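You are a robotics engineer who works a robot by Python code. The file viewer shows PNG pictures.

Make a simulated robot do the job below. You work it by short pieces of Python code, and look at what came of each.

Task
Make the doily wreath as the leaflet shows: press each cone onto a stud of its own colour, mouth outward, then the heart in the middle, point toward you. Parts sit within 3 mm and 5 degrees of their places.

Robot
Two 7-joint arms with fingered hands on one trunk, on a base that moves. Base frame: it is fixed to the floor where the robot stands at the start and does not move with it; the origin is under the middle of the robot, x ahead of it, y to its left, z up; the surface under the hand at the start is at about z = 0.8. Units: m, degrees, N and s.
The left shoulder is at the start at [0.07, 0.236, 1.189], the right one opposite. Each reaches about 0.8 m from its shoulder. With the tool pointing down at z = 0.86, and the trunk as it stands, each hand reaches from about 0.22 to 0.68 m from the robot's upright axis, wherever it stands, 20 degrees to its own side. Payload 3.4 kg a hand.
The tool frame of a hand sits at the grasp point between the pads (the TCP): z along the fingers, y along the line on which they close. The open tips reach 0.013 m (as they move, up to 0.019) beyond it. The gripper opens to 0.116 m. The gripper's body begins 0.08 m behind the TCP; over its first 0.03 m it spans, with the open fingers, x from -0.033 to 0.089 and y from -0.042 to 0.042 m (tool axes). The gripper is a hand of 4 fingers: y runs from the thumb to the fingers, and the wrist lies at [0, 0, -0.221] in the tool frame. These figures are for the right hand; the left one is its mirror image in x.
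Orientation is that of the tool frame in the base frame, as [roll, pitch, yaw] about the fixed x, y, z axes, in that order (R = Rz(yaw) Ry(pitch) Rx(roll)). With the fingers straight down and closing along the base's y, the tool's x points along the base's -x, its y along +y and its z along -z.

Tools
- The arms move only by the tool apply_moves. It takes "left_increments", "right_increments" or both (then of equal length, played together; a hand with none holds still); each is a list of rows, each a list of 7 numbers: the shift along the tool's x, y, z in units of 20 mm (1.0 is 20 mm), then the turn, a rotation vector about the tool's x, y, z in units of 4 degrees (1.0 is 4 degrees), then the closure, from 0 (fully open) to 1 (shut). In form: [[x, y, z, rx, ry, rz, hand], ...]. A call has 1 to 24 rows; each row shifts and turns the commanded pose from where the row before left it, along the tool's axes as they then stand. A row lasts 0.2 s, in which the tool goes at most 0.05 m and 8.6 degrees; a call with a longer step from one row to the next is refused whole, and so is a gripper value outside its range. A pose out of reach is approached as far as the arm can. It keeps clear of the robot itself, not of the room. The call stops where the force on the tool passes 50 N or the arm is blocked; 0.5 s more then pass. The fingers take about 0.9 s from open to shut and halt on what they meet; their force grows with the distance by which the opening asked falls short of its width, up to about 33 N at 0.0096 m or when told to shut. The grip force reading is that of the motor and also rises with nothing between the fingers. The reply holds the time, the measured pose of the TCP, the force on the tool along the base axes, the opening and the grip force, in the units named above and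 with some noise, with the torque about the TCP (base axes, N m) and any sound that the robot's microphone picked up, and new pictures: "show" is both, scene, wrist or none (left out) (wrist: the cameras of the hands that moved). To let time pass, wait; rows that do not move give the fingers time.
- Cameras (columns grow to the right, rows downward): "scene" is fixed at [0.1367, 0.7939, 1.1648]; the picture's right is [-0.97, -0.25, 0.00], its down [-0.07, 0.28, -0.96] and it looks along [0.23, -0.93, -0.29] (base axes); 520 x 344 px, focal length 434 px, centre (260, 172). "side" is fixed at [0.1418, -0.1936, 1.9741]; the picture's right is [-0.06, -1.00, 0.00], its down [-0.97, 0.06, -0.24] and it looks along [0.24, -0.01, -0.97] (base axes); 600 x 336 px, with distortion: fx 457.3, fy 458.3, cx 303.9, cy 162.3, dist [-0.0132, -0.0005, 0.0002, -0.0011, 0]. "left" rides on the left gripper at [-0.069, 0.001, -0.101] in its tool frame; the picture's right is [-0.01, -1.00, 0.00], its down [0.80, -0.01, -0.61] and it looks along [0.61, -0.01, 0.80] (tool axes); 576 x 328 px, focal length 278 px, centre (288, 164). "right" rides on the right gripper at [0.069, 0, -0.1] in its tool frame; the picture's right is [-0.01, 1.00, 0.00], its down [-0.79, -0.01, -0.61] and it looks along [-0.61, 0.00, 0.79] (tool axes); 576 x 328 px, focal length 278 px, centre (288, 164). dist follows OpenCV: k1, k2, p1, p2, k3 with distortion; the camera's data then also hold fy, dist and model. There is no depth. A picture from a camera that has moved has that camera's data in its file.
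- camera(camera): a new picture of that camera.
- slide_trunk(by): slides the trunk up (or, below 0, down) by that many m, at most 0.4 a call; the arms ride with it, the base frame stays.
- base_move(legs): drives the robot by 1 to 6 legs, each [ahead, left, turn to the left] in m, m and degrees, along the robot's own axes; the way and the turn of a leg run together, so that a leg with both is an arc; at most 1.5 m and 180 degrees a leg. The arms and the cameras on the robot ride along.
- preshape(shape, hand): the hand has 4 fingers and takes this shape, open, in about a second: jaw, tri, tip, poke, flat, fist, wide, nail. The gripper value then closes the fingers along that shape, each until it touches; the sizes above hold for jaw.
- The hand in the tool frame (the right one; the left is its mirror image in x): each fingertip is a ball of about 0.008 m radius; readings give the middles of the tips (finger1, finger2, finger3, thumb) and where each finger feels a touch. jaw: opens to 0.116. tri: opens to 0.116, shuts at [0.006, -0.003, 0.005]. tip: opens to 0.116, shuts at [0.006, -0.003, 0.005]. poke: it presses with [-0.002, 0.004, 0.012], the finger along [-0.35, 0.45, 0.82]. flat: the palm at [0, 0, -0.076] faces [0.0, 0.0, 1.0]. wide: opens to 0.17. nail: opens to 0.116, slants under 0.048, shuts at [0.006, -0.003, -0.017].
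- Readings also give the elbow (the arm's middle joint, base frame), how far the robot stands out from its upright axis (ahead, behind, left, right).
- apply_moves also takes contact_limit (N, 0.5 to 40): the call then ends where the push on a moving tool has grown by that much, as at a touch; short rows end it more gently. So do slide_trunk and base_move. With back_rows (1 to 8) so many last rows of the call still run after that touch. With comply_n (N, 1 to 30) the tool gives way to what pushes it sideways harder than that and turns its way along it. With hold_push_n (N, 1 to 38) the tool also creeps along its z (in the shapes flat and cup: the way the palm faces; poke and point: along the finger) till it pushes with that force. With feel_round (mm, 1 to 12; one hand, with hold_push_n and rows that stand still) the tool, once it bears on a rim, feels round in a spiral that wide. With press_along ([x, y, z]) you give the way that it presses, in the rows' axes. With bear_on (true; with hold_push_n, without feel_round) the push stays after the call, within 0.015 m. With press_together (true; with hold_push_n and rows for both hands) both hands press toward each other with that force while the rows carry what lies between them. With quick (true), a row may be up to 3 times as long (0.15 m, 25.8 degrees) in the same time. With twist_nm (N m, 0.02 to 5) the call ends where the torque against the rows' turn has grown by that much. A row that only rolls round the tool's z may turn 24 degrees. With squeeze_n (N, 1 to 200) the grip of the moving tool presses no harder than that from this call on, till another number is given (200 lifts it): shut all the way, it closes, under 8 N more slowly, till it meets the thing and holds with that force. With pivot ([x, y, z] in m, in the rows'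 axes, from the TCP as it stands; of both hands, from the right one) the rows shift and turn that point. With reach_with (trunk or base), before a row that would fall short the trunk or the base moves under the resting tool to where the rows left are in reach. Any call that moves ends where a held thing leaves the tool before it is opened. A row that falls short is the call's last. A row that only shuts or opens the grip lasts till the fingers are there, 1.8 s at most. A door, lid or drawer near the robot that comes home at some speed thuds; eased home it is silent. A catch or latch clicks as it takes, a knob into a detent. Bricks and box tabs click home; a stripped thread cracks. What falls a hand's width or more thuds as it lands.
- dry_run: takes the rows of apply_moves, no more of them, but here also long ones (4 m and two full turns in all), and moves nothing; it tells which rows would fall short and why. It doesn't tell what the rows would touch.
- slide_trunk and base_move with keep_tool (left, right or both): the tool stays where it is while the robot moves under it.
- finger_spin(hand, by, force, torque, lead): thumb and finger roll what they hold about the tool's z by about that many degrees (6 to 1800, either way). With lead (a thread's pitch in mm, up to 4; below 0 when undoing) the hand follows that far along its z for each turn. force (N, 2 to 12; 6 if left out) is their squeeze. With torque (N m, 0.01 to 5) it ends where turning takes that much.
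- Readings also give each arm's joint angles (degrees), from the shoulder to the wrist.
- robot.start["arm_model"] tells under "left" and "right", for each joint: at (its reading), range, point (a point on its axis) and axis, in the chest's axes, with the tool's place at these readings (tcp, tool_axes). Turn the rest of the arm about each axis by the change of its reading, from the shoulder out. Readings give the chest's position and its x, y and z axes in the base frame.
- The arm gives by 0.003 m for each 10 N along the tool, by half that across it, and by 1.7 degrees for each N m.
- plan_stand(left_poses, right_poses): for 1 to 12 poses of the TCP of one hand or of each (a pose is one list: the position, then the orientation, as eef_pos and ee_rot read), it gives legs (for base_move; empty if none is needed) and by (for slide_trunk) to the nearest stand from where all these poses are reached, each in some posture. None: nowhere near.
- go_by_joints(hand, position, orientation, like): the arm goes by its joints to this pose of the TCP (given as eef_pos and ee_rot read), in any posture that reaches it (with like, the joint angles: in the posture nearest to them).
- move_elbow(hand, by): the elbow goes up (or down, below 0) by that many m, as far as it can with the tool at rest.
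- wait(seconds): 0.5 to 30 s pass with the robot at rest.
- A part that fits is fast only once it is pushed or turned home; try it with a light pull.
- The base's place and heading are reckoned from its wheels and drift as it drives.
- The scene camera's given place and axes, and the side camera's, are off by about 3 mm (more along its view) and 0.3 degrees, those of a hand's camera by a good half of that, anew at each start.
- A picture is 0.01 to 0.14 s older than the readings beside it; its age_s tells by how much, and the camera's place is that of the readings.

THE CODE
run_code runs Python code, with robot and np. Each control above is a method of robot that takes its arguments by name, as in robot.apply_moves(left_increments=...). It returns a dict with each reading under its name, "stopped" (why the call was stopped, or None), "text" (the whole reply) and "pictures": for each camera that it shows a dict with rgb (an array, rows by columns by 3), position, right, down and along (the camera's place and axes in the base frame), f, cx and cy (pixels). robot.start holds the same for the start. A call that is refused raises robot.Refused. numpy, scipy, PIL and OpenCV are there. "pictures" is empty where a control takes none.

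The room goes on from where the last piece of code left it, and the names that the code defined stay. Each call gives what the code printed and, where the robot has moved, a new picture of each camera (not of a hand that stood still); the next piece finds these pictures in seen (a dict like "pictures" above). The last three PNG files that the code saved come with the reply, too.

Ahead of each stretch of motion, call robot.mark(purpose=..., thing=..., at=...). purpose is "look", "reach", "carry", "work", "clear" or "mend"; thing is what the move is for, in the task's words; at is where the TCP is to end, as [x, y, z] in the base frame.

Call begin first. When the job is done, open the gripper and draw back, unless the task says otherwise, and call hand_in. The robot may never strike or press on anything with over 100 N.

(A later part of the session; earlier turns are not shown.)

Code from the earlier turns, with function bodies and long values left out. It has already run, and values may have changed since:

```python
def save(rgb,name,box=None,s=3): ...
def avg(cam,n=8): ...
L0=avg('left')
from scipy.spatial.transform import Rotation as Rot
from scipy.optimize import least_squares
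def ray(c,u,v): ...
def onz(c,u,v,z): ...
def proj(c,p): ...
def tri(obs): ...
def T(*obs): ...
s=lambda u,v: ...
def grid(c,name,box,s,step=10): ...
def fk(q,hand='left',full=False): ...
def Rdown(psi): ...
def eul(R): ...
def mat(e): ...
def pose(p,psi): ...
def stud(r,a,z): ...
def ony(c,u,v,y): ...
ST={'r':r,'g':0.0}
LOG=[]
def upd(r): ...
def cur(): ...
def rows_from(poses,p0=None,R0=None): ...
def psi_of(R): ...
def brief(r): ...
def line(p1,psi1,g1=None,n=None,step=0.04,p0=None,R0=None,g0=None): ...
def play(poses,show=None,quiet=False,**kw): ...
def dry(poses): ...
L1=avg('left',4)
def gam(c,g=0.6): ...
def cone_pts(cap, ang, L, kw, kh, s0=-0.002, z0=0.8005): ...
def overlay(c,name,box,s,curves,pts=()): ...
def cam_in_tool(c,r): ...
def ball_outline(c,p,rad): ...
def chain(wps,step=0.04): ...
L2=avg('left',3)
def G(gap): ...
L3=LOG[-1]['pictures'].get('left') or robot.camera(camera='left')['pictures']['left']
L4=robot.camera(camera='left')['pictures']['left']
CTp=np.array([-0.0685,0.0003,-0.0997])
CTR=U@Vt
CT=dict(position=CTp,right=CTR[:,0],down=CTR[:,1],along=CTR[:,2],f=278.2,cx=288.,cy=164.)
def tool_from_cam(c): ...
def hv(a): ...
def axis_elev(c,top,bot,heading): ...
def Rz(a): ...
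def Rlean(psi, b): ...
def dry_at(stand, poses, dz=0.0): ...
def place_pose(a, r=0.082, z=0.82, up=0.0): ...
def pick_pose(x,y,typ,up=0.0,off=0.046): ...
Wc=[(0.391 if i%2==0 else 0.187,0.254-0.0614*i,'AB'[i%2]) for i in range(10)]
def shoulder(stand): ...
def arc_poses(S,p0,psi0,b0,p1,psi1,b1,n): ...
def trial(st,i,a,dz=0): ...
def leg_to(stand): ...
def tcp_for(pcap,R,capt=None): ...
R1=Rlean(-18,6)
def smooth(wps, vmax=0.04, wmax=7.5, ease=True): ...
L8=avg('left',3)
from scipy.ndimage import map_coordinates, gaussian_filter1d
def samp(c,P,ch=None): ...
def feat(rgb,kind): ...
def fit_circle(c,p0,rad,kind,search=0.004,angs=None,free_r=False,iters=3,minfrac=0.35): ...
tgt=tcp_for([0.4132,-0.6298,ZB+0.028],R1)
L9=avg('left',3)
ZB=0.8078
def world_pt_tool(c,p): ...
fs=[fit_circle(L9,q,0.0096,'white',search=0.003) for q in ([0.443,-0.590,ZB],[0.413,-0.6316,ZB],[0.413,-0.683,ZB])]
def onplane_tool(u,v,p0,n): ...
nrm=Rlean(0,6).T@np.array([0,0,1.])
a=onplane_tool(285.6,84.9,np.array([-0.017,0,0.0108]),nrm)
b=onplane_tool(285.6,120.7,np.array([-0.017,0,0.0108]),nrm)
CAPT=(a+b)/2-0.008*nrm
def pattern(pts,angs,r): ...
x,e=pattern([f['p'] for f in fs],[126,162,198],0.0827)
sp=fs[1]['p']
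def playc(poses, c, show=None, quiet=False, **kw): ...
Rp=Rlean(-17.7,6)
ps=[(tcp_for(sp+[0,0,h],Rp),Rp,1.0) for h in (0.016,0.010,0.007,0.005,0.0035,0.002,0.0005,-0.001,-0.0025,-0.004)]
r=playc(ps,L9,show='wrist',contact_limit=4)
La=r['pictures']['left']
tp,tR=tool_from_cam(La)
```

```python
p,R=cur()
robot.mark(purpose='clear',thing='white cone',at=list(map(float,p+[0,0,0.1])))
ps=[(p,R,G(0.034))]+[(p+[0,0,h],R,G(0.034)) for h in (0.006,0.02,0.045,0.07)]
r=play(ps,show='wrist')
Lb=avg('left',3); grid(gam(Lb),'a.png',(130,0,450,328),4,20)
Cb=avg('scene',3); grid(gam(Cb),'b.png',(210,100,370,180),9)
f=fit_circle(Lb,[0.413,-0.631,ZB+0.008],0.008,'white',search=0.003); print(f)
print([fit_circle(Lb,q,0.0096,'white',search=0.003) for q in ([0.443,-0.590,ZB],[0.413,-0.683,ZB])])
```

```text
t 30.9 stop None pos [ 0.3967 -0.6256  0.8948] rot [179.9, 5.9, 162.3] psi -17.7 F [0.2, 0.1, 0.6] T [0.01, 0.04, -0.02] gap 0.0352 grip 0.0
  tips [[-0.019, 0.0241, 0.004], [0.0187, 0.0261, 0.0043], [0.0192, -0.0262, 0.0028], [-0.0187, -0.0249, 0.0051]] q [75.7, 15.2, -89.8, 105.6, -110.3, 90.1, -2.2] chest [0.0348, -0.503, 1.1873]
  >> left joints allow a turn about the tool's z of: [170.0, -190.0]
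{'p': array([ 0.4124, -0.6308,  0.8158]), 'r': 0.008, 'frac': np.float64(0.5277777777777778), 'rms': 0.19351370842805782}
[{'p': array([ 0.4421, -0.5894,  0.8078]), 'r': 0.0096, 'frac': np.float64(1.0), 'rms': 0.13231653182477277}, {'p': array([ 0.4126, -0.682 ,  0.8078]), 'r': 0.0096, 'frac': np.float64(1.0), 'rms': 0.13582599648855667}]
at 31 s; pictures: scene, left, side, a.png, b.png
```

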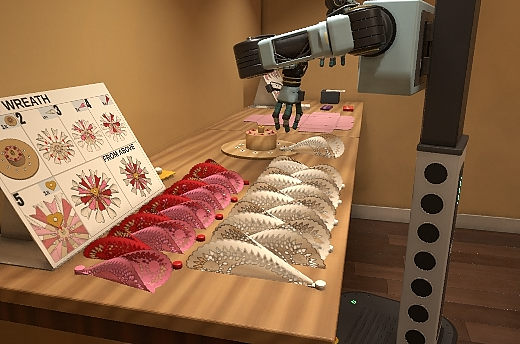

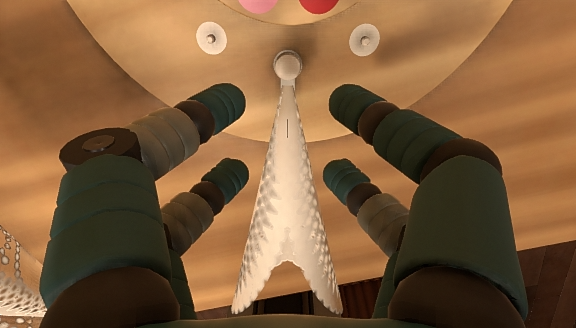

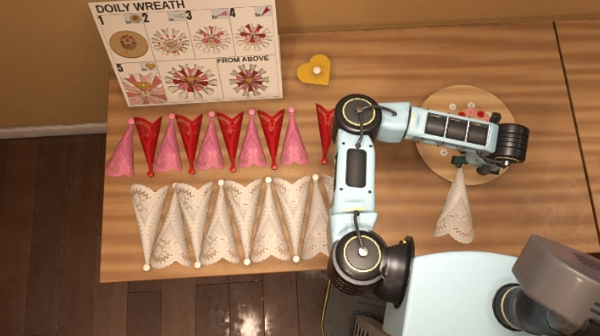

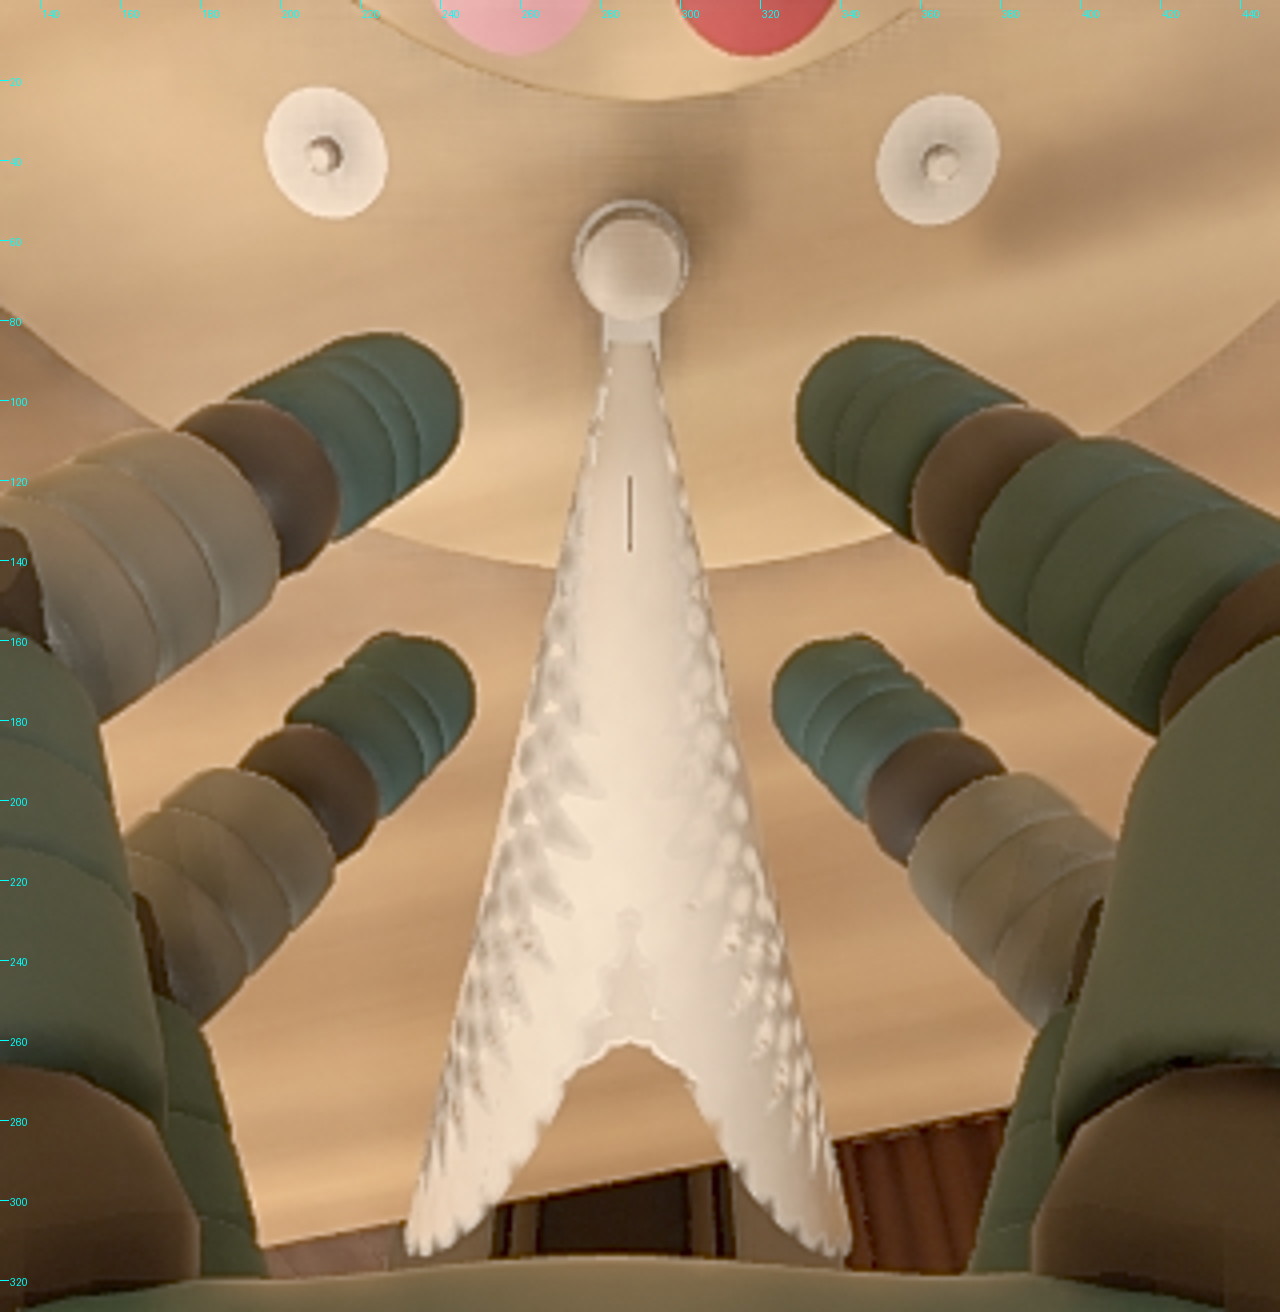

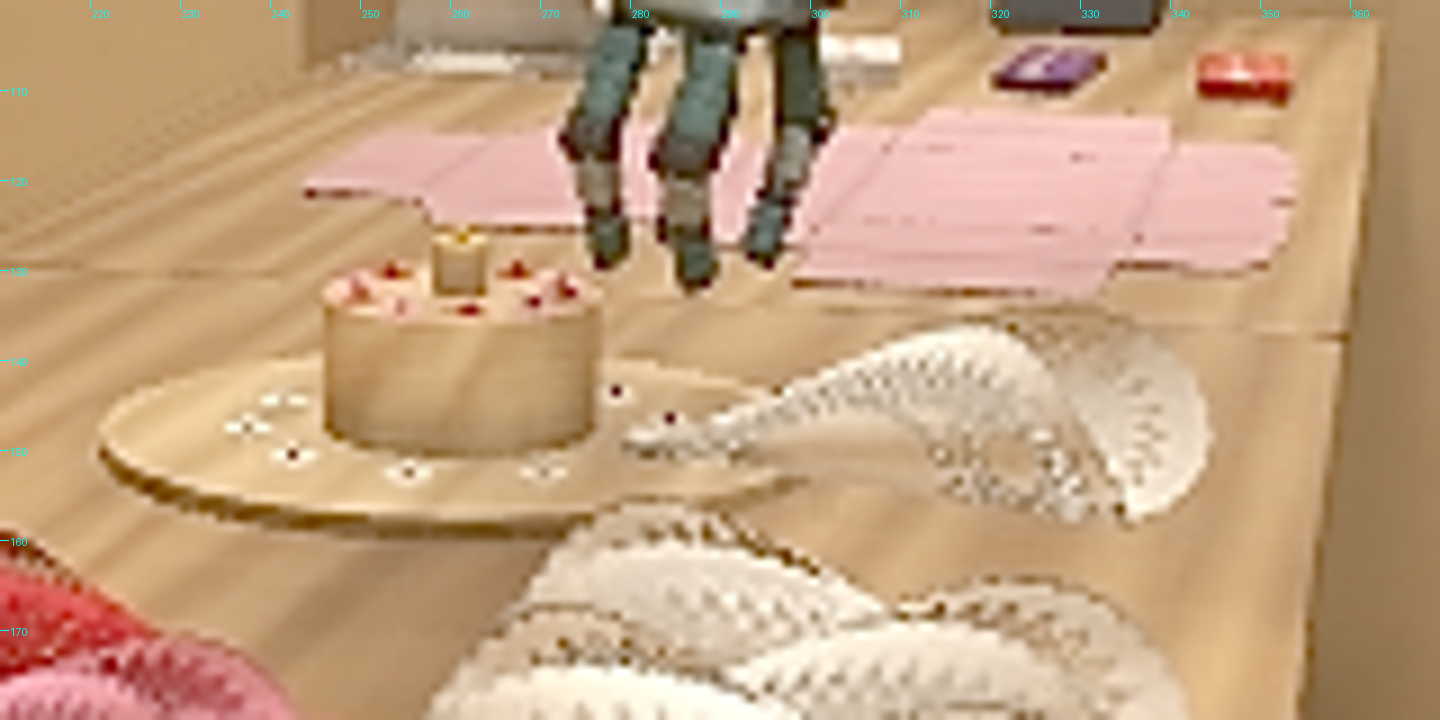

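```python
ZT=0.800
def fit_cap(c,p0,ang,kind,z0=ZT,search=0.005,rad=0.008,h=0.008,neck=50):
    p=np.array([p0[0],p0[1],z0+h]); o=np.array(c['position'])
    A=np.radians(ang+np.arange(neck,360-neck+1,4.)); D=np.stack([np.cos(A),np.sin(A),0*A],-1)
    k_=(o[2]-z0-h)/(o[2]-z0)
    def sd(E,x):
        c0=np.array(x[:2]); c1=o[:2]+(c0-o[:2])*k_
        t=np.linspace(0,1,9)[:,None]; C=c0+(c1-c0)*t; r=rad*(1+(k_-1)*t[:,0])
        return (np.linalg.norm(E[...,None,:]-C,axis=-1)-r).min(-1)
    for it,w in enumerate((search,0.002,0.0013)):
        rs=np.arange(0.002,0.02,0.0001); Pn=p+D[:,None,:]*rs[None,:,None]
        rgb=samp(c,Pn); F=np.nan_to_num(feat(rgb,kind)); g=-gaussian_filter1d(F,3,axis=1,order=1)
        g[np.abs(sd(Pn[...,:2],p))>w]=-1
        k=g.argmax(1); m=g.max(1); ok=m>0.3*np.percentile(m,75)
        if ok.sum()<8: return None
        E=Pn[np.arange(len(A)),k][ok,:2]
        s=least_squares(lambda x:sd(E,x)*1000,p[:2],loss='cauchy',f_scale=0.3,x_scale=1e-3); p[:2]=s.x
    return dict(p=p,frac=float((np.abs(s.fun)<0.5).sum()/len(A)))
AL=np.radians(13.5)
def sil(c,cap,ang,ss,z0=ZT,al=AL):
    # the two outline lines of the cone as 3D points
    u=hv(ang); ap=np.array([cap[0],cap[1],z0+0.0004])-0.001*u
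    ax=u*np.cos(al)+np.array([0,0,np.sin(al)]); w=np.array(c['position'])-ap
    wa=w@ax; wp=w-wa*ax; n=np.linalg.norm(wp); e1=wp/n; e2=np.cross(ax,e1)
    cs=np.clip(np.tan(al)*wa/n,-1,1); sn=np.sqrt(1-cs*cs)
    return [ap+np.outer(ss,ax*np.cos(al)+np.sin(al)*(e1*cs+sg*e2*sn)) for sg in (1,-1)]
def samp_uv(c,uv):
    im=np.asarray(c['rgb'],float)
    return np.stack([map_coordinates(im[...,k],[uv[...,1]-0.5,uv[...,0]-0.5],order=1,mode='nearest') for k in range(3)],-1)
def fit_dir(c,cap,ang,kind,z0=ZT,span=14,smax=0.10,al=AL,full=False):
    ss=np.arange(0.022,smax,0.002); best=[]
    As=np.arange(ang-span,ang+span+0.01,0.25)
    for a in As:
        L=[proj(c,P) for P in sil(c,cap,a,ss,z0,al)]; sc=0
        for i in (0,1):
            t=L[i][-1]-L[i][0]; t/=np.linalg.norm(t); nn=np.array([-t[1],t[0]])
            if (L[1-i][-1]-L[i][-1])@nn<0: nn=-nn
            ri=samp_uv(c,L[i]+1.6*nn); ro=samp_uv(c,L[i]-1.6*nn)
            d=feat(ri,kind)-feat(ro,kind)
            d=d*((ri[:,0]>ri[:,1]*1.02)&(ro[:,0]>ro[:,1]*1.02))
            sc+=np.clip(d,-0.05,0.25).mean()
        best.append(sc)
    best=gaussian_filter1d(np.array(best),1.5); k=best.argmax()
    m=best>best[k]-0.12*(best[k]-np.median(best)); 
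    lo=hi=k
    while lo>0 and m[lo-1]: lo-=1
    while hi<len(m)-1 and m[hi+1]: hi+=1
    return (As[lo]+As[hi])/2,float(best[k])
def circ(p,r,z):
    t=np.linspace(0,2*np.pi,40); return np.stack([p[0]+r*np.cos(t),p[1]+r*np.sin(t),0*t+z],-1)
def show_cone(c,cap,ang,name,z0=ZT,s=3,box=(0,0,576,328)):
    overlay(gam(c),name,box,s,sil(c,cap,ang,np.array([0.02,0.06,0.1]),z0)+[circ(cap,0.008,z0+0.008),circ(cap,0.008,z0)])
for c,g,a,z0 in ((L1,(0.392,0.254),180,ZT),(L2,(0.392,0.254),180,ZT),(L3,(0.392,0.254),180,ZT),(L4,(0.376,0.287),186,ZT),(Lb,(0.415,-0.633),160,ZB),(L0,(0.39,0.01),178,ZT)):
    f=fit_cap(c,g,a,'white',z0); d=fit_dir(c,f['p'],a,'white',z0); print(f,d)
f=fit_cap(L4,(0.376,0.287),186,'white'); show_cone(L4,f['p'],fit_dir(L4,f['p'],186,'white')[0],'a.png')
f=fit_cap(L1,(0.426,0.194),0,'red'); print(f,fit_dir(L1,f['p'],0,'red',smax=0.06))
Sb=avg('side',6)
for i in range(1,8):
    x,y,t=Wc[i]; f=fit_cap(Sb,(x,y),180*(t=='A'),'white',search=0.007); print(i+1,f,fit_dir(Sb,f['p'],180*(t=='A'),'white'))
```

```text
{'p': array([0.3884, 0.2543, 0.808 ]), 'frac': 0.803030303030303} (np.float64(180.25), 0.19169908272228325)
{'p': array([0.3907, 0.2529, 0.808 ]), 'frac': 0.6515151515151515} (np.float64(180.5), 0.19928437109144898)
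{'p': array([0.3918, 0.2556, 0.808 ]), 'frac': 0.7272727272727273} (np.float64(180.5), 0.17591813024335018)
{'p': array([0.3749, 0.288 , 0.808 ]), 'frac': 0.4393939393939394} (np.float64(181.875), 0.2166815127074384)
{'p': array([ 0.4132, -0.6325,  0.8158]), 'frac': 0.6212121212121212} (np.float64(161.5), 0.23390849043879247)
{'p': array([0.3892, 0.0073, 0.808 ]), 'frac': 0.7272727272727273} (np.float64(180.25), 0.31419512301127034)
{'p': array([0.4248, 0.1943, 0.808 ]), 'frac': 0.7575757575757576} (np.float64(-0.625), 0.4504293972959558)
2 {'p': array([0.1871, 0.1971, 0.808 ]), 'frac': 0.5757575757575758} (np.float64(-4.375), 0.30841790847620837)
3 {'p': array([0.3915, 0.1251, 0.808 ]), 'frac': 0.4696969696969697} (np.float64(179.125), 0.21345915216552033)
4 {'p': array([0.1865, 0.0693, 0.808 ]), 'frac': 0.6515151515151515} (np.float64(-0.125), 0.24115485739704506)
5 {'p': array([0.3932, 0.0079, 0.808 ]), 'frac': 0.4090909090909091} (np.float64(180.25), 0.32729604996083683)
6 {'p': array([ 0.1864, -0.0538,  0.808 ]), 'frac': 0.6666666666666666} (np.float64(-0.125), 0.2774308072574286)
7 {'p': array([ 0.3928, -0.1159,  0.808 ]), 'frac': 0.48484848484848486} (np.float64(179.75), 0.29233369862482605)
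8 {'p': array([ 0.1863, -0.1763,  0.808 ]), 'frac': 0.3939393939393939} (np.float64(-1.0), 0.2745702508293687)
at 31 s; pictures: a.png
```

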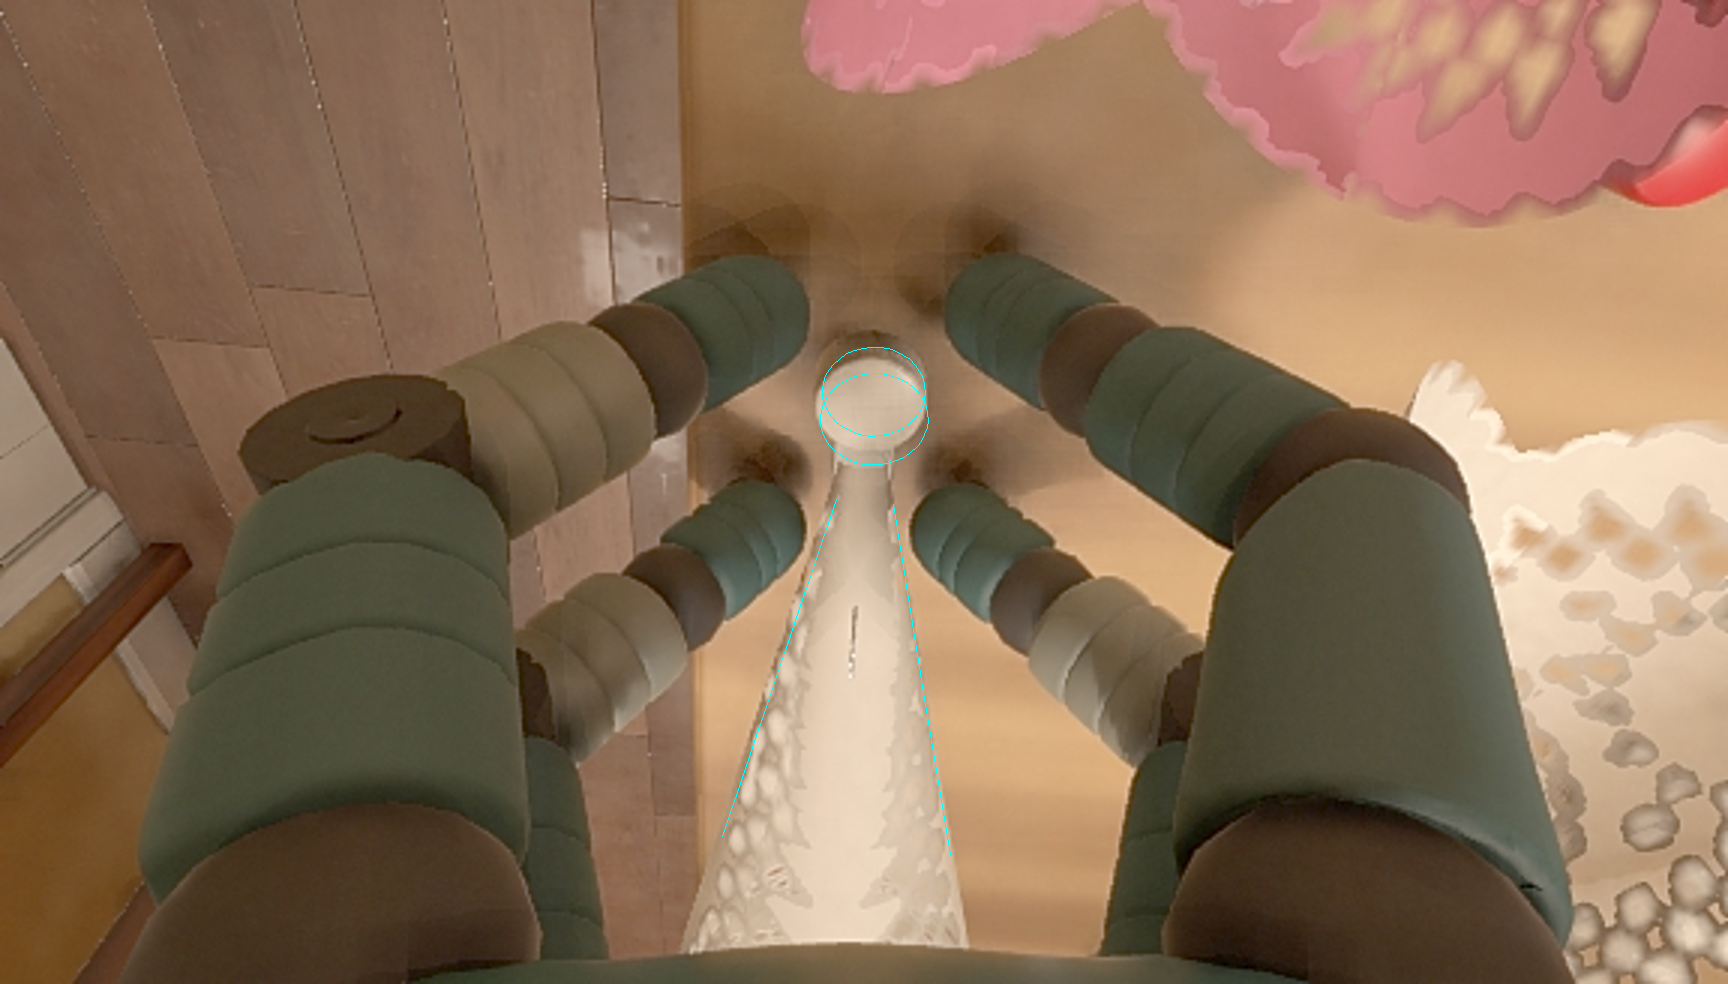

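```python
_feat0=feat
def feat(rgb,kind):
    if kind=='capw': return np.log(rgb[...,2]+10)*0.35+_feat0(rgb,'white')*0.5
    return _feat0(rgb,kind)
def fit_top(c,p0,ang,kind,z0=ZT,search=0.005,wide=0.0):
    k={'white':'capw'}.get(kind,kind); p0=np.array([p0[0],p0[1],z0+0.008])
    A=ang+np.arange(45,316,4.)
    if wide>0:
        D=np.array([hv(a) for a in A]); g=np.arange(-wide,wide+1e-9,0.001)
        X=p0+np.stack(np.meshgrid(g,g,[0],indexing='ij'),-1).reshape(-1,3)
        fi=feat(samp(c,X[:,None]+D*0.0065),k); fo=feat(samp(c,X[:,None]+D*0.0095),k)
        sc=np.nan_to_num(np.clip(fi-fo,-0.1,0.2)).mean(1); p0=X[sc.argmax()]; search=0.002
    return fit_circle(c,p0,0.008,k,search=search,angs=A)
for c,g,a,z0 in ((L1,(0.392,0.254),180,ZT),(L2,(0.392,0.254),180,ZT),(L3,(0.392,0.254),180,ZT),(L4,(0.376,0.287),186,ZT),(Lb,(0.415,-0.633),160,ZB),(L0,(0.39,0.01),178,ZT)):
    f=fit_top(c,g,a,'white',z0,wide=0.012); d=fit_dir(c,f['p'],a,'white',z0); print(f,d)
print(onz(L2,305.6,80.3,0.808))
for i in range(1,10):
    x,y,t=Wc[i]; f=fit_top(Sb,(x,y),180*(t=='A'),'white',wide=0.008); print(i+1,f and (f['p'],f['frac'],fit_dir(Sb,f['p'],180*(t=='A'),'white')))
```

```text
{'p': array([0.39 , 0.255, 0.808]), 'r': 0.008, 'frac': np.float64(0.9558823529411765), 'rms': 0.19003185259781555} (np.float64(180.125), 0.17944817743170882)
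{'p': array([0.3911, 0.2529, 0.808 ]), 'r': 0.008, 'frac': np.float64(0.75), 'rms': 0.1565727013575225} (np.float64(180.625), 0.18460980586918793)
{'p': array([0.3917, 0.2556, 0.808 ]), 'r': 0.008, 'frac': np.float64(0.8088235294117647), 'rms': 0.10227462864535937} (np.float64(180.5), 0.17196201794979787)
{'p': array([0.3772, 0.2888, 0.808 ]), 'r': 0.008, 'frac': np.float64(0.9264705882352942), 'rms': 0.11449323679848902} (np.float64(182.375), 0.21992030030516557)
{'p': array([ 0.4124, -0.6309,  0.8158]), 'r': 0.008, 'frac': np.float64(0.7352941176470589), 'rms': 0.17560852471821822} (np.float64(162.5), 0.25740802909721167)
{'p': array([0.3915, 0.0073, 0.808 ]), 'r': 0.008, 'frac': np.float64(0.7058823529411765), 'rms': 0.2348848633796736} (np.float64(180.0), 0.3118508725182827)
[0.3915 0.253  0.808 ]
2 (array([0.1869, 0.1957, 0.808 ]), np.float64(0.35294117647058826), (np.float64(-3.25), 0.30472555638696863))
3 (array([0.3913, 0.1252, 0.808 ]), np.float64(0.38235294117647056), (np.float64(179.125), 0.21485117344806468))
4 (array([0.1864, 0.0684, 0.808 ]), np.float64(0.5735294117647058), (np.float64(0.625), 0.23799877335552938))
5 (array([0.393 , 0.0069, 0.808 ]), np.float64(0.36764705882352944), (np.float64(179.375), 0.32562482161074735))
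6 (array([ 0.1863, -0.0544,  0.808 ]), np.float64(0.45588235294117646), (np.float64(0.5), 0.2769354950366755))
7 (array([ 0.3925, -0.1161,  0.808 ]), np.float64(0.45588235294117646), (np.float64(179.625), 0.2926366656927273))
8 (array([ 0.186, -0.177,  0.808]), np.float64(0.39705882352941174), (np.float64(-0.375), 0.274148378840746))
9 (array([ 0.3929, -0.239 ,  0.808 ]), np.float64(0.4852941176470588), (np.float64(180.125), 0.3137668034465443))
10 (array([ 0.1772, -0.2959,  0.808 ]), np.float64(0.2647058823529412), (np.float64(13.75), 0.01837605127022464))
at 31 s; pictures: none, as the robot has not moved
```

```python
LEAN=7.0
def stand_now(): return tuple(ST['r']['robot x, y, heading'])
def arc(p0,psi0,p1,psi1,g0,g1,b0=LEAN,b1=LEAN,zmid=None,n=None,pull=0.6,rmid=0.36):
    S=shoulder(stand_now()); p0=np.asarray(p0,float); p1=np.asarray(p1,float)
    d0=(p0-S)[:2]; d1=(p1-S)[:2]; r0,r1=np.linalg.norm(d0),np.linalg.norm(d1)
    a0,a1=np.arctan2(d0[1],d0[0]),np.arctan2(d1[1],d1[0])
    n=n or max(4,int(abs(psi1-psi0)/30)+1); out=[]
    for i in range(1,n+1):
        s=i/n; pl=p0+(p1-p0)*s; d=(pl-S)[:2]; rl=np.linalg.norm(d); a=np.arctan2(d[1],d[0])
        rmin=min(rmid,r0+(r1-r0)*s)
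        rr=np.logaddexp(rl/0.02,rmin/0.02)*0.02 if i<n else rl
        rr=min(rr,max(rl,r0+(r1-r0)*s))
        z=pl[2] if zmid is None or i==n else max(pl[2],zmid)
        out.append((np.array([S[0]+rr*np.cos(a),S[1]+rr*np.sin(a),z]),Rlean(psi0+(psi1-psi0)*s,b0+(b1-b0)*s),g0+(g1-g0)*s))
    return out
def thin(ps,n=22):
    idx=sorted(set(np.round(np.linspace(0,len(ps)-1,min(n,len(ps)))).astype(int))); return [ps[i] for i in idx]
def go(wps,show='wrist',vmax=0.042,wmax=8.0,check=True,quiet=False,**kw):
    ps=smooth(wps,vmax=vmax,wmax=wmax)
    if check:
        t=dry(thin(ps,24))
        if 'every row is in reach' not in t: print('DRY:',t); raise RuntimeError('out of reach')
    k=int(np.ceil(len(ps)/24)); parts=np.array_split(np.arange(len(ps)),k); p0,R0=cur()
    for j,ix in enumerate(parts):
        seg=[ps[i] for i in ix]; rows=rows_from(seg,p0,R0); a=dict(kw)
        if j==k-1 and show: a['show']=show
        r=upd(robot.apply_moves(left_increments=rows,**a)); ST['g']=seg[-1][2]; LOG.append(r)
        p0,R0=seg[-1][:2]
        if r['stopped']: brief(r); raise RuntimeError('stopped')
    if not quiet: print(len(ps),'rows'); brief(r)
    return r
def gather_pose(C,ang,sg,lat,h,half,yaw):
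    # sg=+1: the free side is to the left of the cone's direction; lat: inner rear tip's distance toward the neighbour
    u=hv(ang); n=hv(ang+90)*sg; psi=ang+180-sg*yaw
    psi=(psi+90)%360-90
    R=Rlean(psi,LEAN); P=np.array([C[0],C[1],ZT+h])+u*0.036-n*lat
    ysg=-np.sign((R.T@n)[1])
    return P-R@np.array([0.019,ysg*half,0.005]),R,psi
CONE=dict(C=np.array([0.187,0.191]),ang=-4.,sg=+1)
t,Rr,psi=gather_pose(CONE['C'],CONE['ang'],CONE['sg'],0.005,0.085,0.066,5); print(t,psi)
robot.mark(purpose='reach',thing='white cone',at=[0.204,0.23,0.817])
p,R=cur()
wps=arc(p,psi_of(R),t,psi,ST['g'],0.0,b0=6,zmid=0.915)
for w in wps: print(w[0])
r=go(wps)
La=r['pictures']['left']
f=fit_top(La,CONE['C'],CONE['ang'],'white',wide=0.012); d=fit_dir(La,f['p'],CONE['ang'],'white'); print(f,d)
show_cone(La,f['p'],d[0],'a.png')
```

```text
[0.2149 0.2515 0.8923] 171.0
[ 0.4144 -0.5441  0.915 ]
[ 0.4857 -0.4409  0.915 ]
[ 0.5094 -0.2033  0.915 ]
[ 0.3865 -0.0089  0.915 ]
[0.2852 0.0505 0.915 ]
[0.241  0.1271 0.915 ]
[0.2149 0.2515 0.8923]
29 rows
t 37.9 stop None pos [0.2129 0.2541 0.8892] rot [179.4, 6.6, -9.0] psi 171.0 F [-0.6, -0.5, 0.7] T [-0.03, 0.01, 0.01] gap 0.1151 grip 0.1
  tips [[-0.0189, 0.0674, 0.0045], [0.0193, 0.0664, 0.0037], [0.0184, -0.067, 0.0034], [-0.0186, -0.0662, 0.0058]] q [81.1, 118.4, -112.4, 46.6, -71.5, 74.4, 21.2] chest [0.0326, -0.4998, 1.1881]
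  >> left joints allow a turn about the tool's z of: [190.0, -150.0]
{'p': array([0.1866, 0.1864, 0.808 ]), 'r': 0.008, 'frac': np.float64(0.9558823529411765), 'rms': 0.11161311144157605} (np.float64(-5.0), 0.21350044834091203)
at 38 s; pictures: scene, left, side, a.png
```

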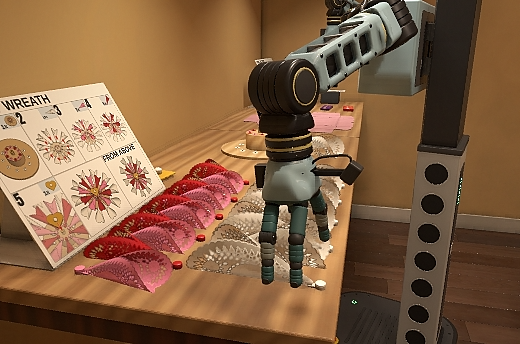

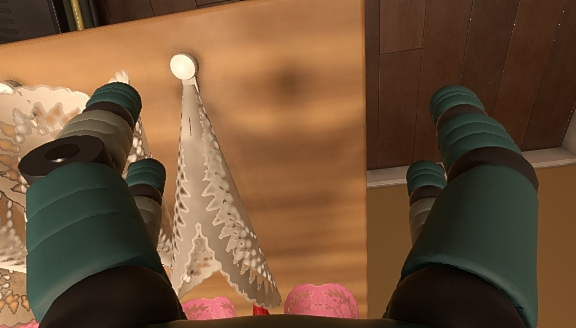

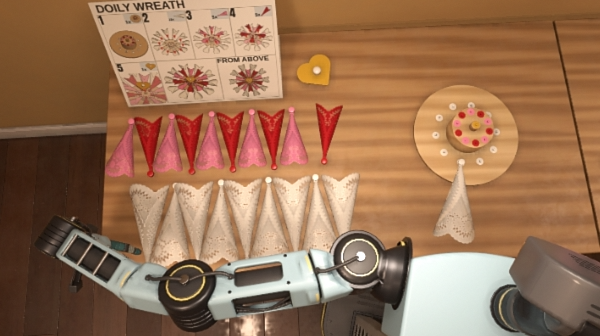

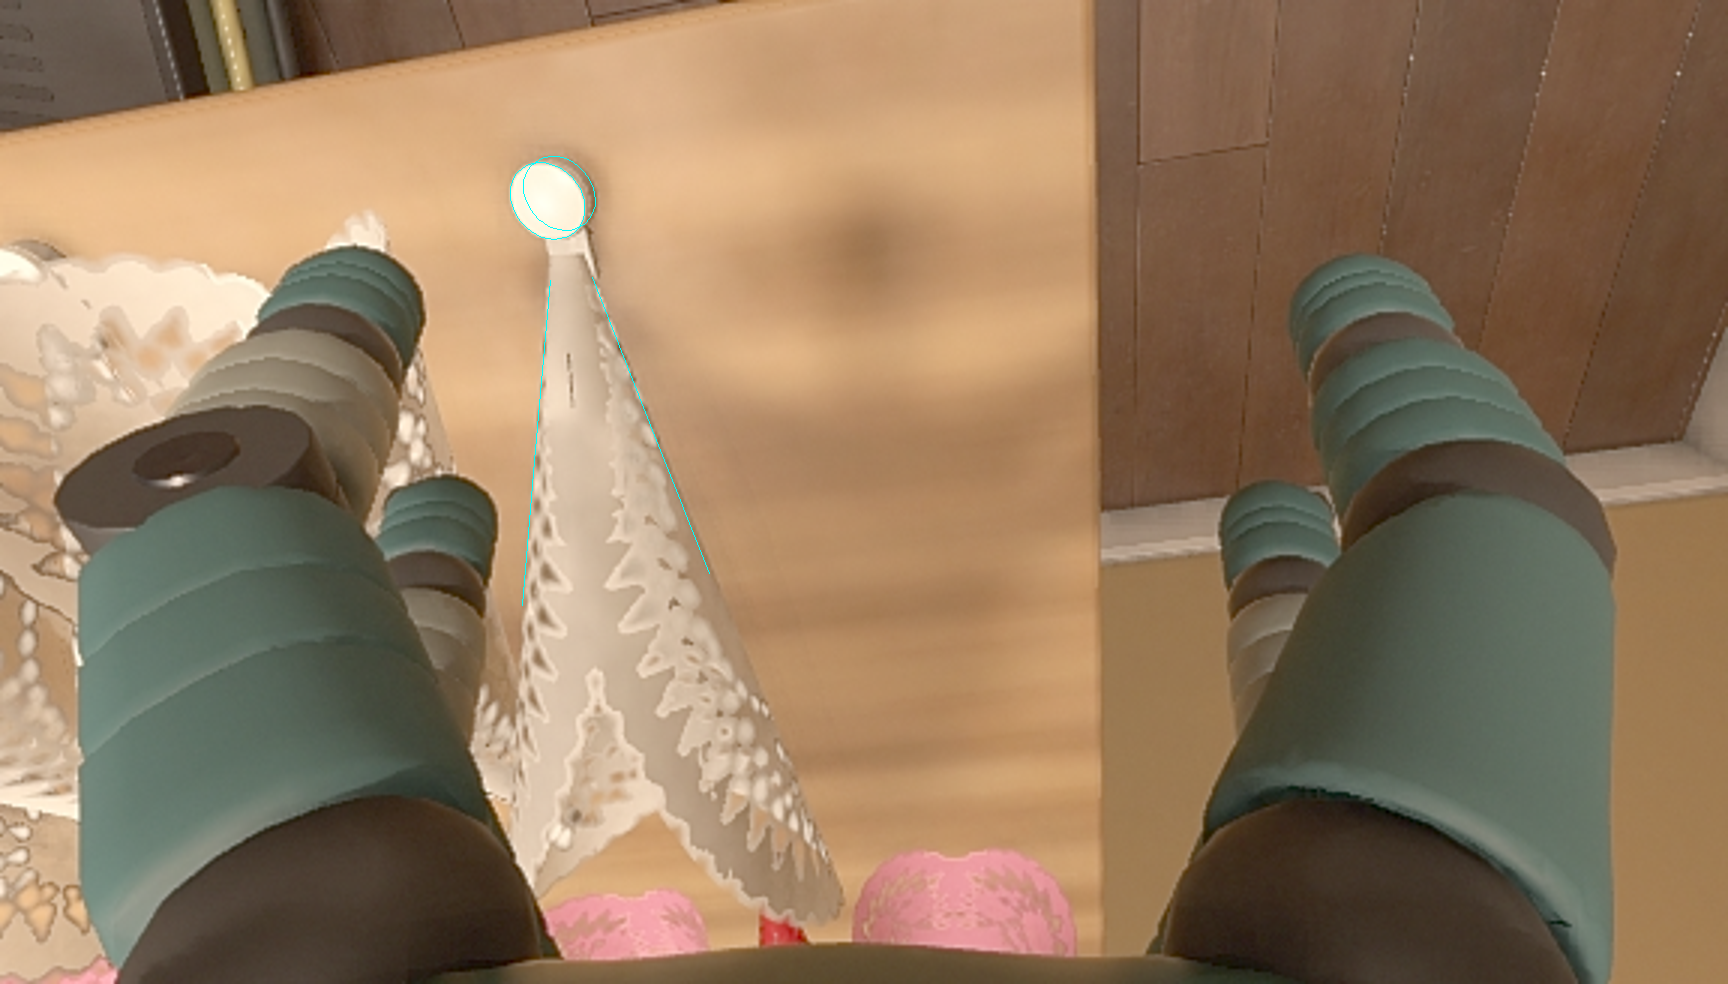

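```python
for r_ in LOG:
    c=r_['pictures'].get('left')
    if c is not None:
        t,R=tool_from_cam(c); print(np.round((t-np.array(r_['left_eef_pos']))*1000,1),np.round(Rot.from_matrix(R@mat(r_['left_ee_rot']).T).as_rotvec(degrees=True),2))
def ref_pose(c):
    # xy and yaw from the picture's own pose, height and tilt averaged with the reading
    t,R=tool_from_cam(c); p,Q=cur()
    w=Rot.from_matrix(Q@R.T).as_rotvec(); w[2]=0
    t=t.copy(); t[2]=(t[2]+p[2])/2
    return t,Rot.from_rotvec(w*0.5).as_matrix()@R
def playc(poses,c,show=None,quiet=False,**kw):
    p0,R0=ref_pose(c); rows=rows_from(poses,p0,R0)
    if show: kw['show']=show
    r=upd(robot.apply_moves(left_increments=rows,**kw)); ST['g']=poses[-1][2]; LOG.append(r)
    if not quiet: brief(r)
    return r
def gather(c,C,ang,sg,push=0.012):
    seq=[(0.005,0.062,0.066,5),(0.005,0.040,0.066,5),(0.007,0.031,0.066,5),(0.014,0.029,0.066,5),(0.020,0.027,0.066,5),(0.0205,0.019,0.066,5),(0.0205,0.013,0.066,5),(0.0205,0.0115,0.066,5)]
    n=6
    for i in range(1,n+1):
        s=i/n; seq.append((0.0205+(-push-0.0205)*s,0.0115,0.066+(0.025-0.066)*s,5+6*s))
    seq.append(seq[-1])
    ps=[]
    for lat,h,half,yaw in seq:
        t,R,psi=gather_pose(C,ang,sg,lat,h,half,yaw); ps.append((t,R,G(2*half-0.016)))
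    return playc(ps,c,show='wrist')
CONE.update(C=f['p'],ang=d[0])
r=gather(La,CONE['C'],CONE['ang'],CONE['sg'])
def measure_near(c,kind,name='a.png',smax=0.10):
    t,R=tool_from_cam(c); psi=psi_of(R); g=t+R@CAPT
    f=fit_top(c,g,psi+180,kind,wide=0.016); d=fit_dir(c,f['p'],psi+180,kind,span=18,smax=smax)
    show_cone(c,f['p'],d[0],name); print('cap',f['p'],'frac %.2f'%f['frac'],'dir',d,'in tool',R.T@(f['p']-t),'psi',psi)
    return f['p'],d[0],f['frac']
Lb=r['pictures']['left']; C,ang,fr=measure_near(Lb,'white')
```

```text
[ 1.7  1.1 -2.1] [ 0.05 -0.13 -0.02]
[ 0.3  0.2 -0.4] [ 0.08 -0.   -0.12]
[ 0.2 -1.8 -0.3] [-0.06 -0.04  0.13]
[ 1.   1.6 -2.2] [ 0.08 -0.09 -0.16]
[ 0.8 -1.5  0.4] [ 0.02 -0.03  0.04]
[-0.  -0.8 -0.7] [-0.01 -0.13 -0.08]
[-0.7 -0.1 -1.1] [ 0.12 -0.01  0.13]
[ 1.4 -2.  -0.6] [0.   0.01 0.13]
t 42.3 stop None pos [0.2131 0.2251 0.8196] rot [-179.7, 7.4, -16.3] psi 163.7 F [0.8, -0.2, -0.4] T [-0.01, -0.02, -0.01] gap 0.0334 grip 0.1
  tips [[-0.0192, 0.0246, 0.0046], [0.0196, 0.0247, 0.0055], [0.0204, -0.0245, 0.0047], [-0.0186, -0.0251, 0.0045]] q [87.7, 121.7, -123.8, 57.9, -75.9, 63.4, 22.5] chest [0.0326, -0.4996, 1.1885]
  >> left joints allow a turn about the tool's z of: [190.0, -150.0]
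cap [0.1922 0.2294 0.808 ] frac 0.71 dir (np.float64(343.92957233316605), 0.30991191092484277) in tool [-0.0197  0.0009  0.014 ] psi 163.67957233316605
at 42 s; pictures: scene, left, side, a.png
```

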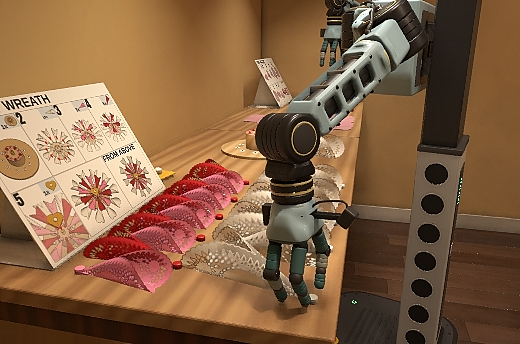

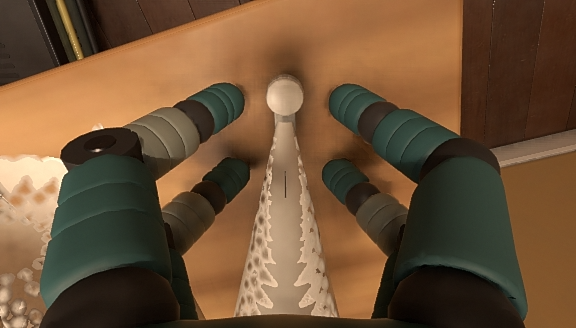

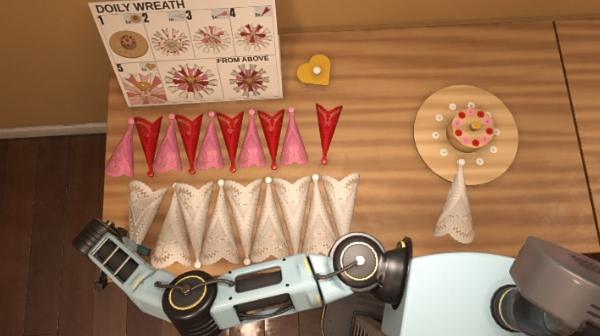

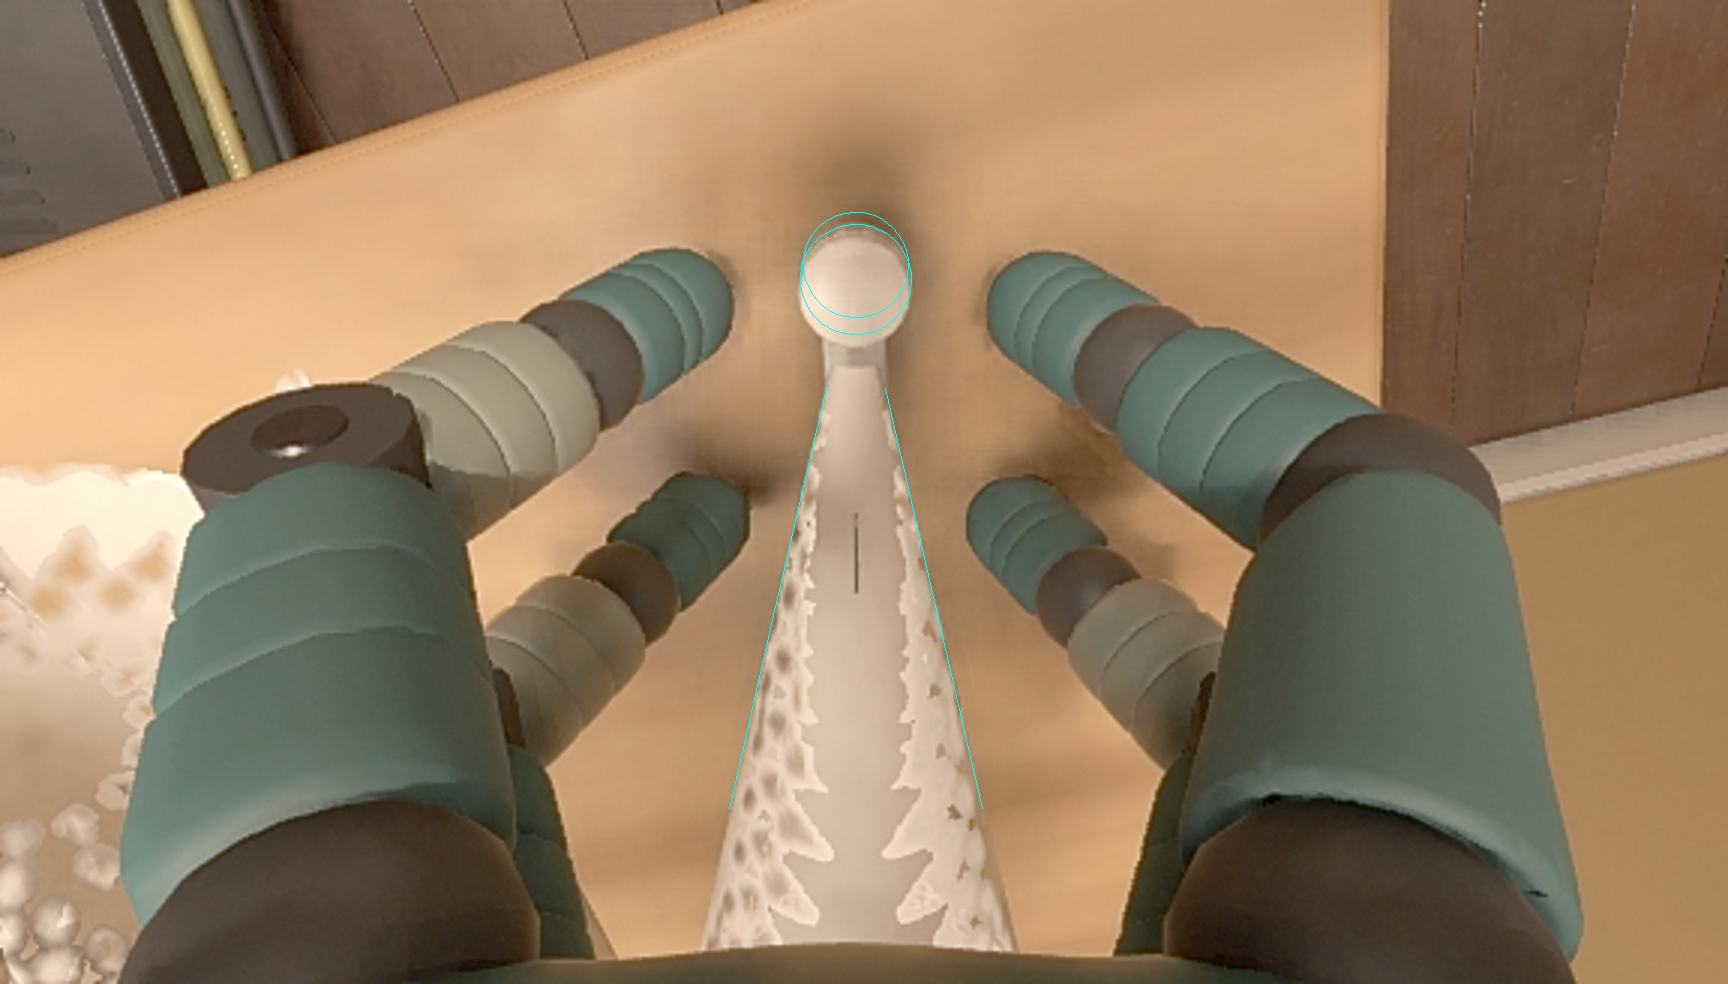

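```python
def mycam(r=None,n=1):
    r=r or ST['r']; p=np.array(r['left_eef_pos']); R=mat(r['left_ee_rot'])
    rgb=np.mean([robot.camera(camera='left')['pictures']['left']['rgb'].astype(float) for _ in range(n)],0)
    return dict(position=p+R@CTp,right=R@CTR[:,0],down=R@CTR[:,1],along=R@CTR[:,2],f=278.2,cx=288.,cy=164.,rgb=rgb)
def fit_top(c,p0,ang,kind,z0=ZT,wide=0.01):
    k={'white':'capw'}.get(kind,kind); p0=np.array([p0[0],p0[1],z0+0.008])
    A=np.arange(42,319,4.); D=np.array([hv(ang+a) for a in A]); rear=np.abs(A-180)>70
    o=np.array(c['position'])
    for w,st,e in ((wide,0.001,0.0013),(0.003,0.0002,0.0006)):
        g=np.arange(-w,w+1e-9,st); X=p0+np.stack(np.meshgrid(g,g,[0],indexing='ij'),-1).reshape(-1,3)
        def edge(X): return np.nan_to_num(np.clip(feat(samp(c,X[:,None]+D*(0.008-e)),k)-feat(samp(c,X[:,None]+D*(0.008+e)),k),-0.05,0.2))
        top=edge(X); bot=edge(X-[0,0,0.008]); v=(o-p0)[:2]; v/=np.linalg.norm(v); front=D[:,:2]@v>0.2
        sc=(top*np.where(front,0.6,1.0)).mean(1)+0.6*(np.clip(bot,0,1)*front).mean(1)
        i=sc.argmax(); p0=X[i]
    return dict(p=p0,frac=float(((top[i]>0.05)|((bot[i]>0.05)&front)).mean()))
for c,g,a,z0 in ((L1,(0.392,0.254),180,ZT),(L2,(0.392,0.254),180,ZT),(L3,(0.392,0.254),180,ZT),(L4,(0.376,0.287),186,ZT),(La,(0.187,0.19),-4,ZT)):
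    print(fit_top(c,g,a,'white',z0))
Lb=mycam(n=2); C,ang,fr=measure_near(Lb,'white')
def grasp_pose(C,ang,dz=0.0,psi_ref=None):
    psi=ang+180; pr=psi_of(cur()[1]) if psi_ref is None else psi_ref; psi=(psi-pr+180)%360-180+pr
    R=Rlean(psi,LEAN); P=np.array([C[0],C[1],ZT+0.0099+dz])+hv(ang)*0.0362
    return P-R@np.array([0.019,0.0005,0.005]),R,psi
print(grasp_pose(C,ang)[0],cur()[0])
```

```text
{'p': array([0.3892, 0.2546, 0.808 ]), 'frac': 1.0}
{'p': array([0.3908, 0.2528, 0.808 ]), 'frac': 1.0}
{'p': array([0.3912, 0.2558, 0.808 ]), 'frac': 0.9714285714285714}
{'p': array([0.3768, 0.2884, 0.808 ]), 'frac': 1.0}
{'p': array([0.1868, 0.1858, 0.808 ]), 'frac': 1.0}
cap [0.1943 0.2294 0.808 ] frac 1.00 dir (np.float64(344.2), 0.3013210475569906) in tool [-0.0176  0.0013  0.014 ] psi 163.7
[0.2117 0.225  0.8172] [0.2131 0.2251 0.8196]
at 42 s; pictures: a.png
```

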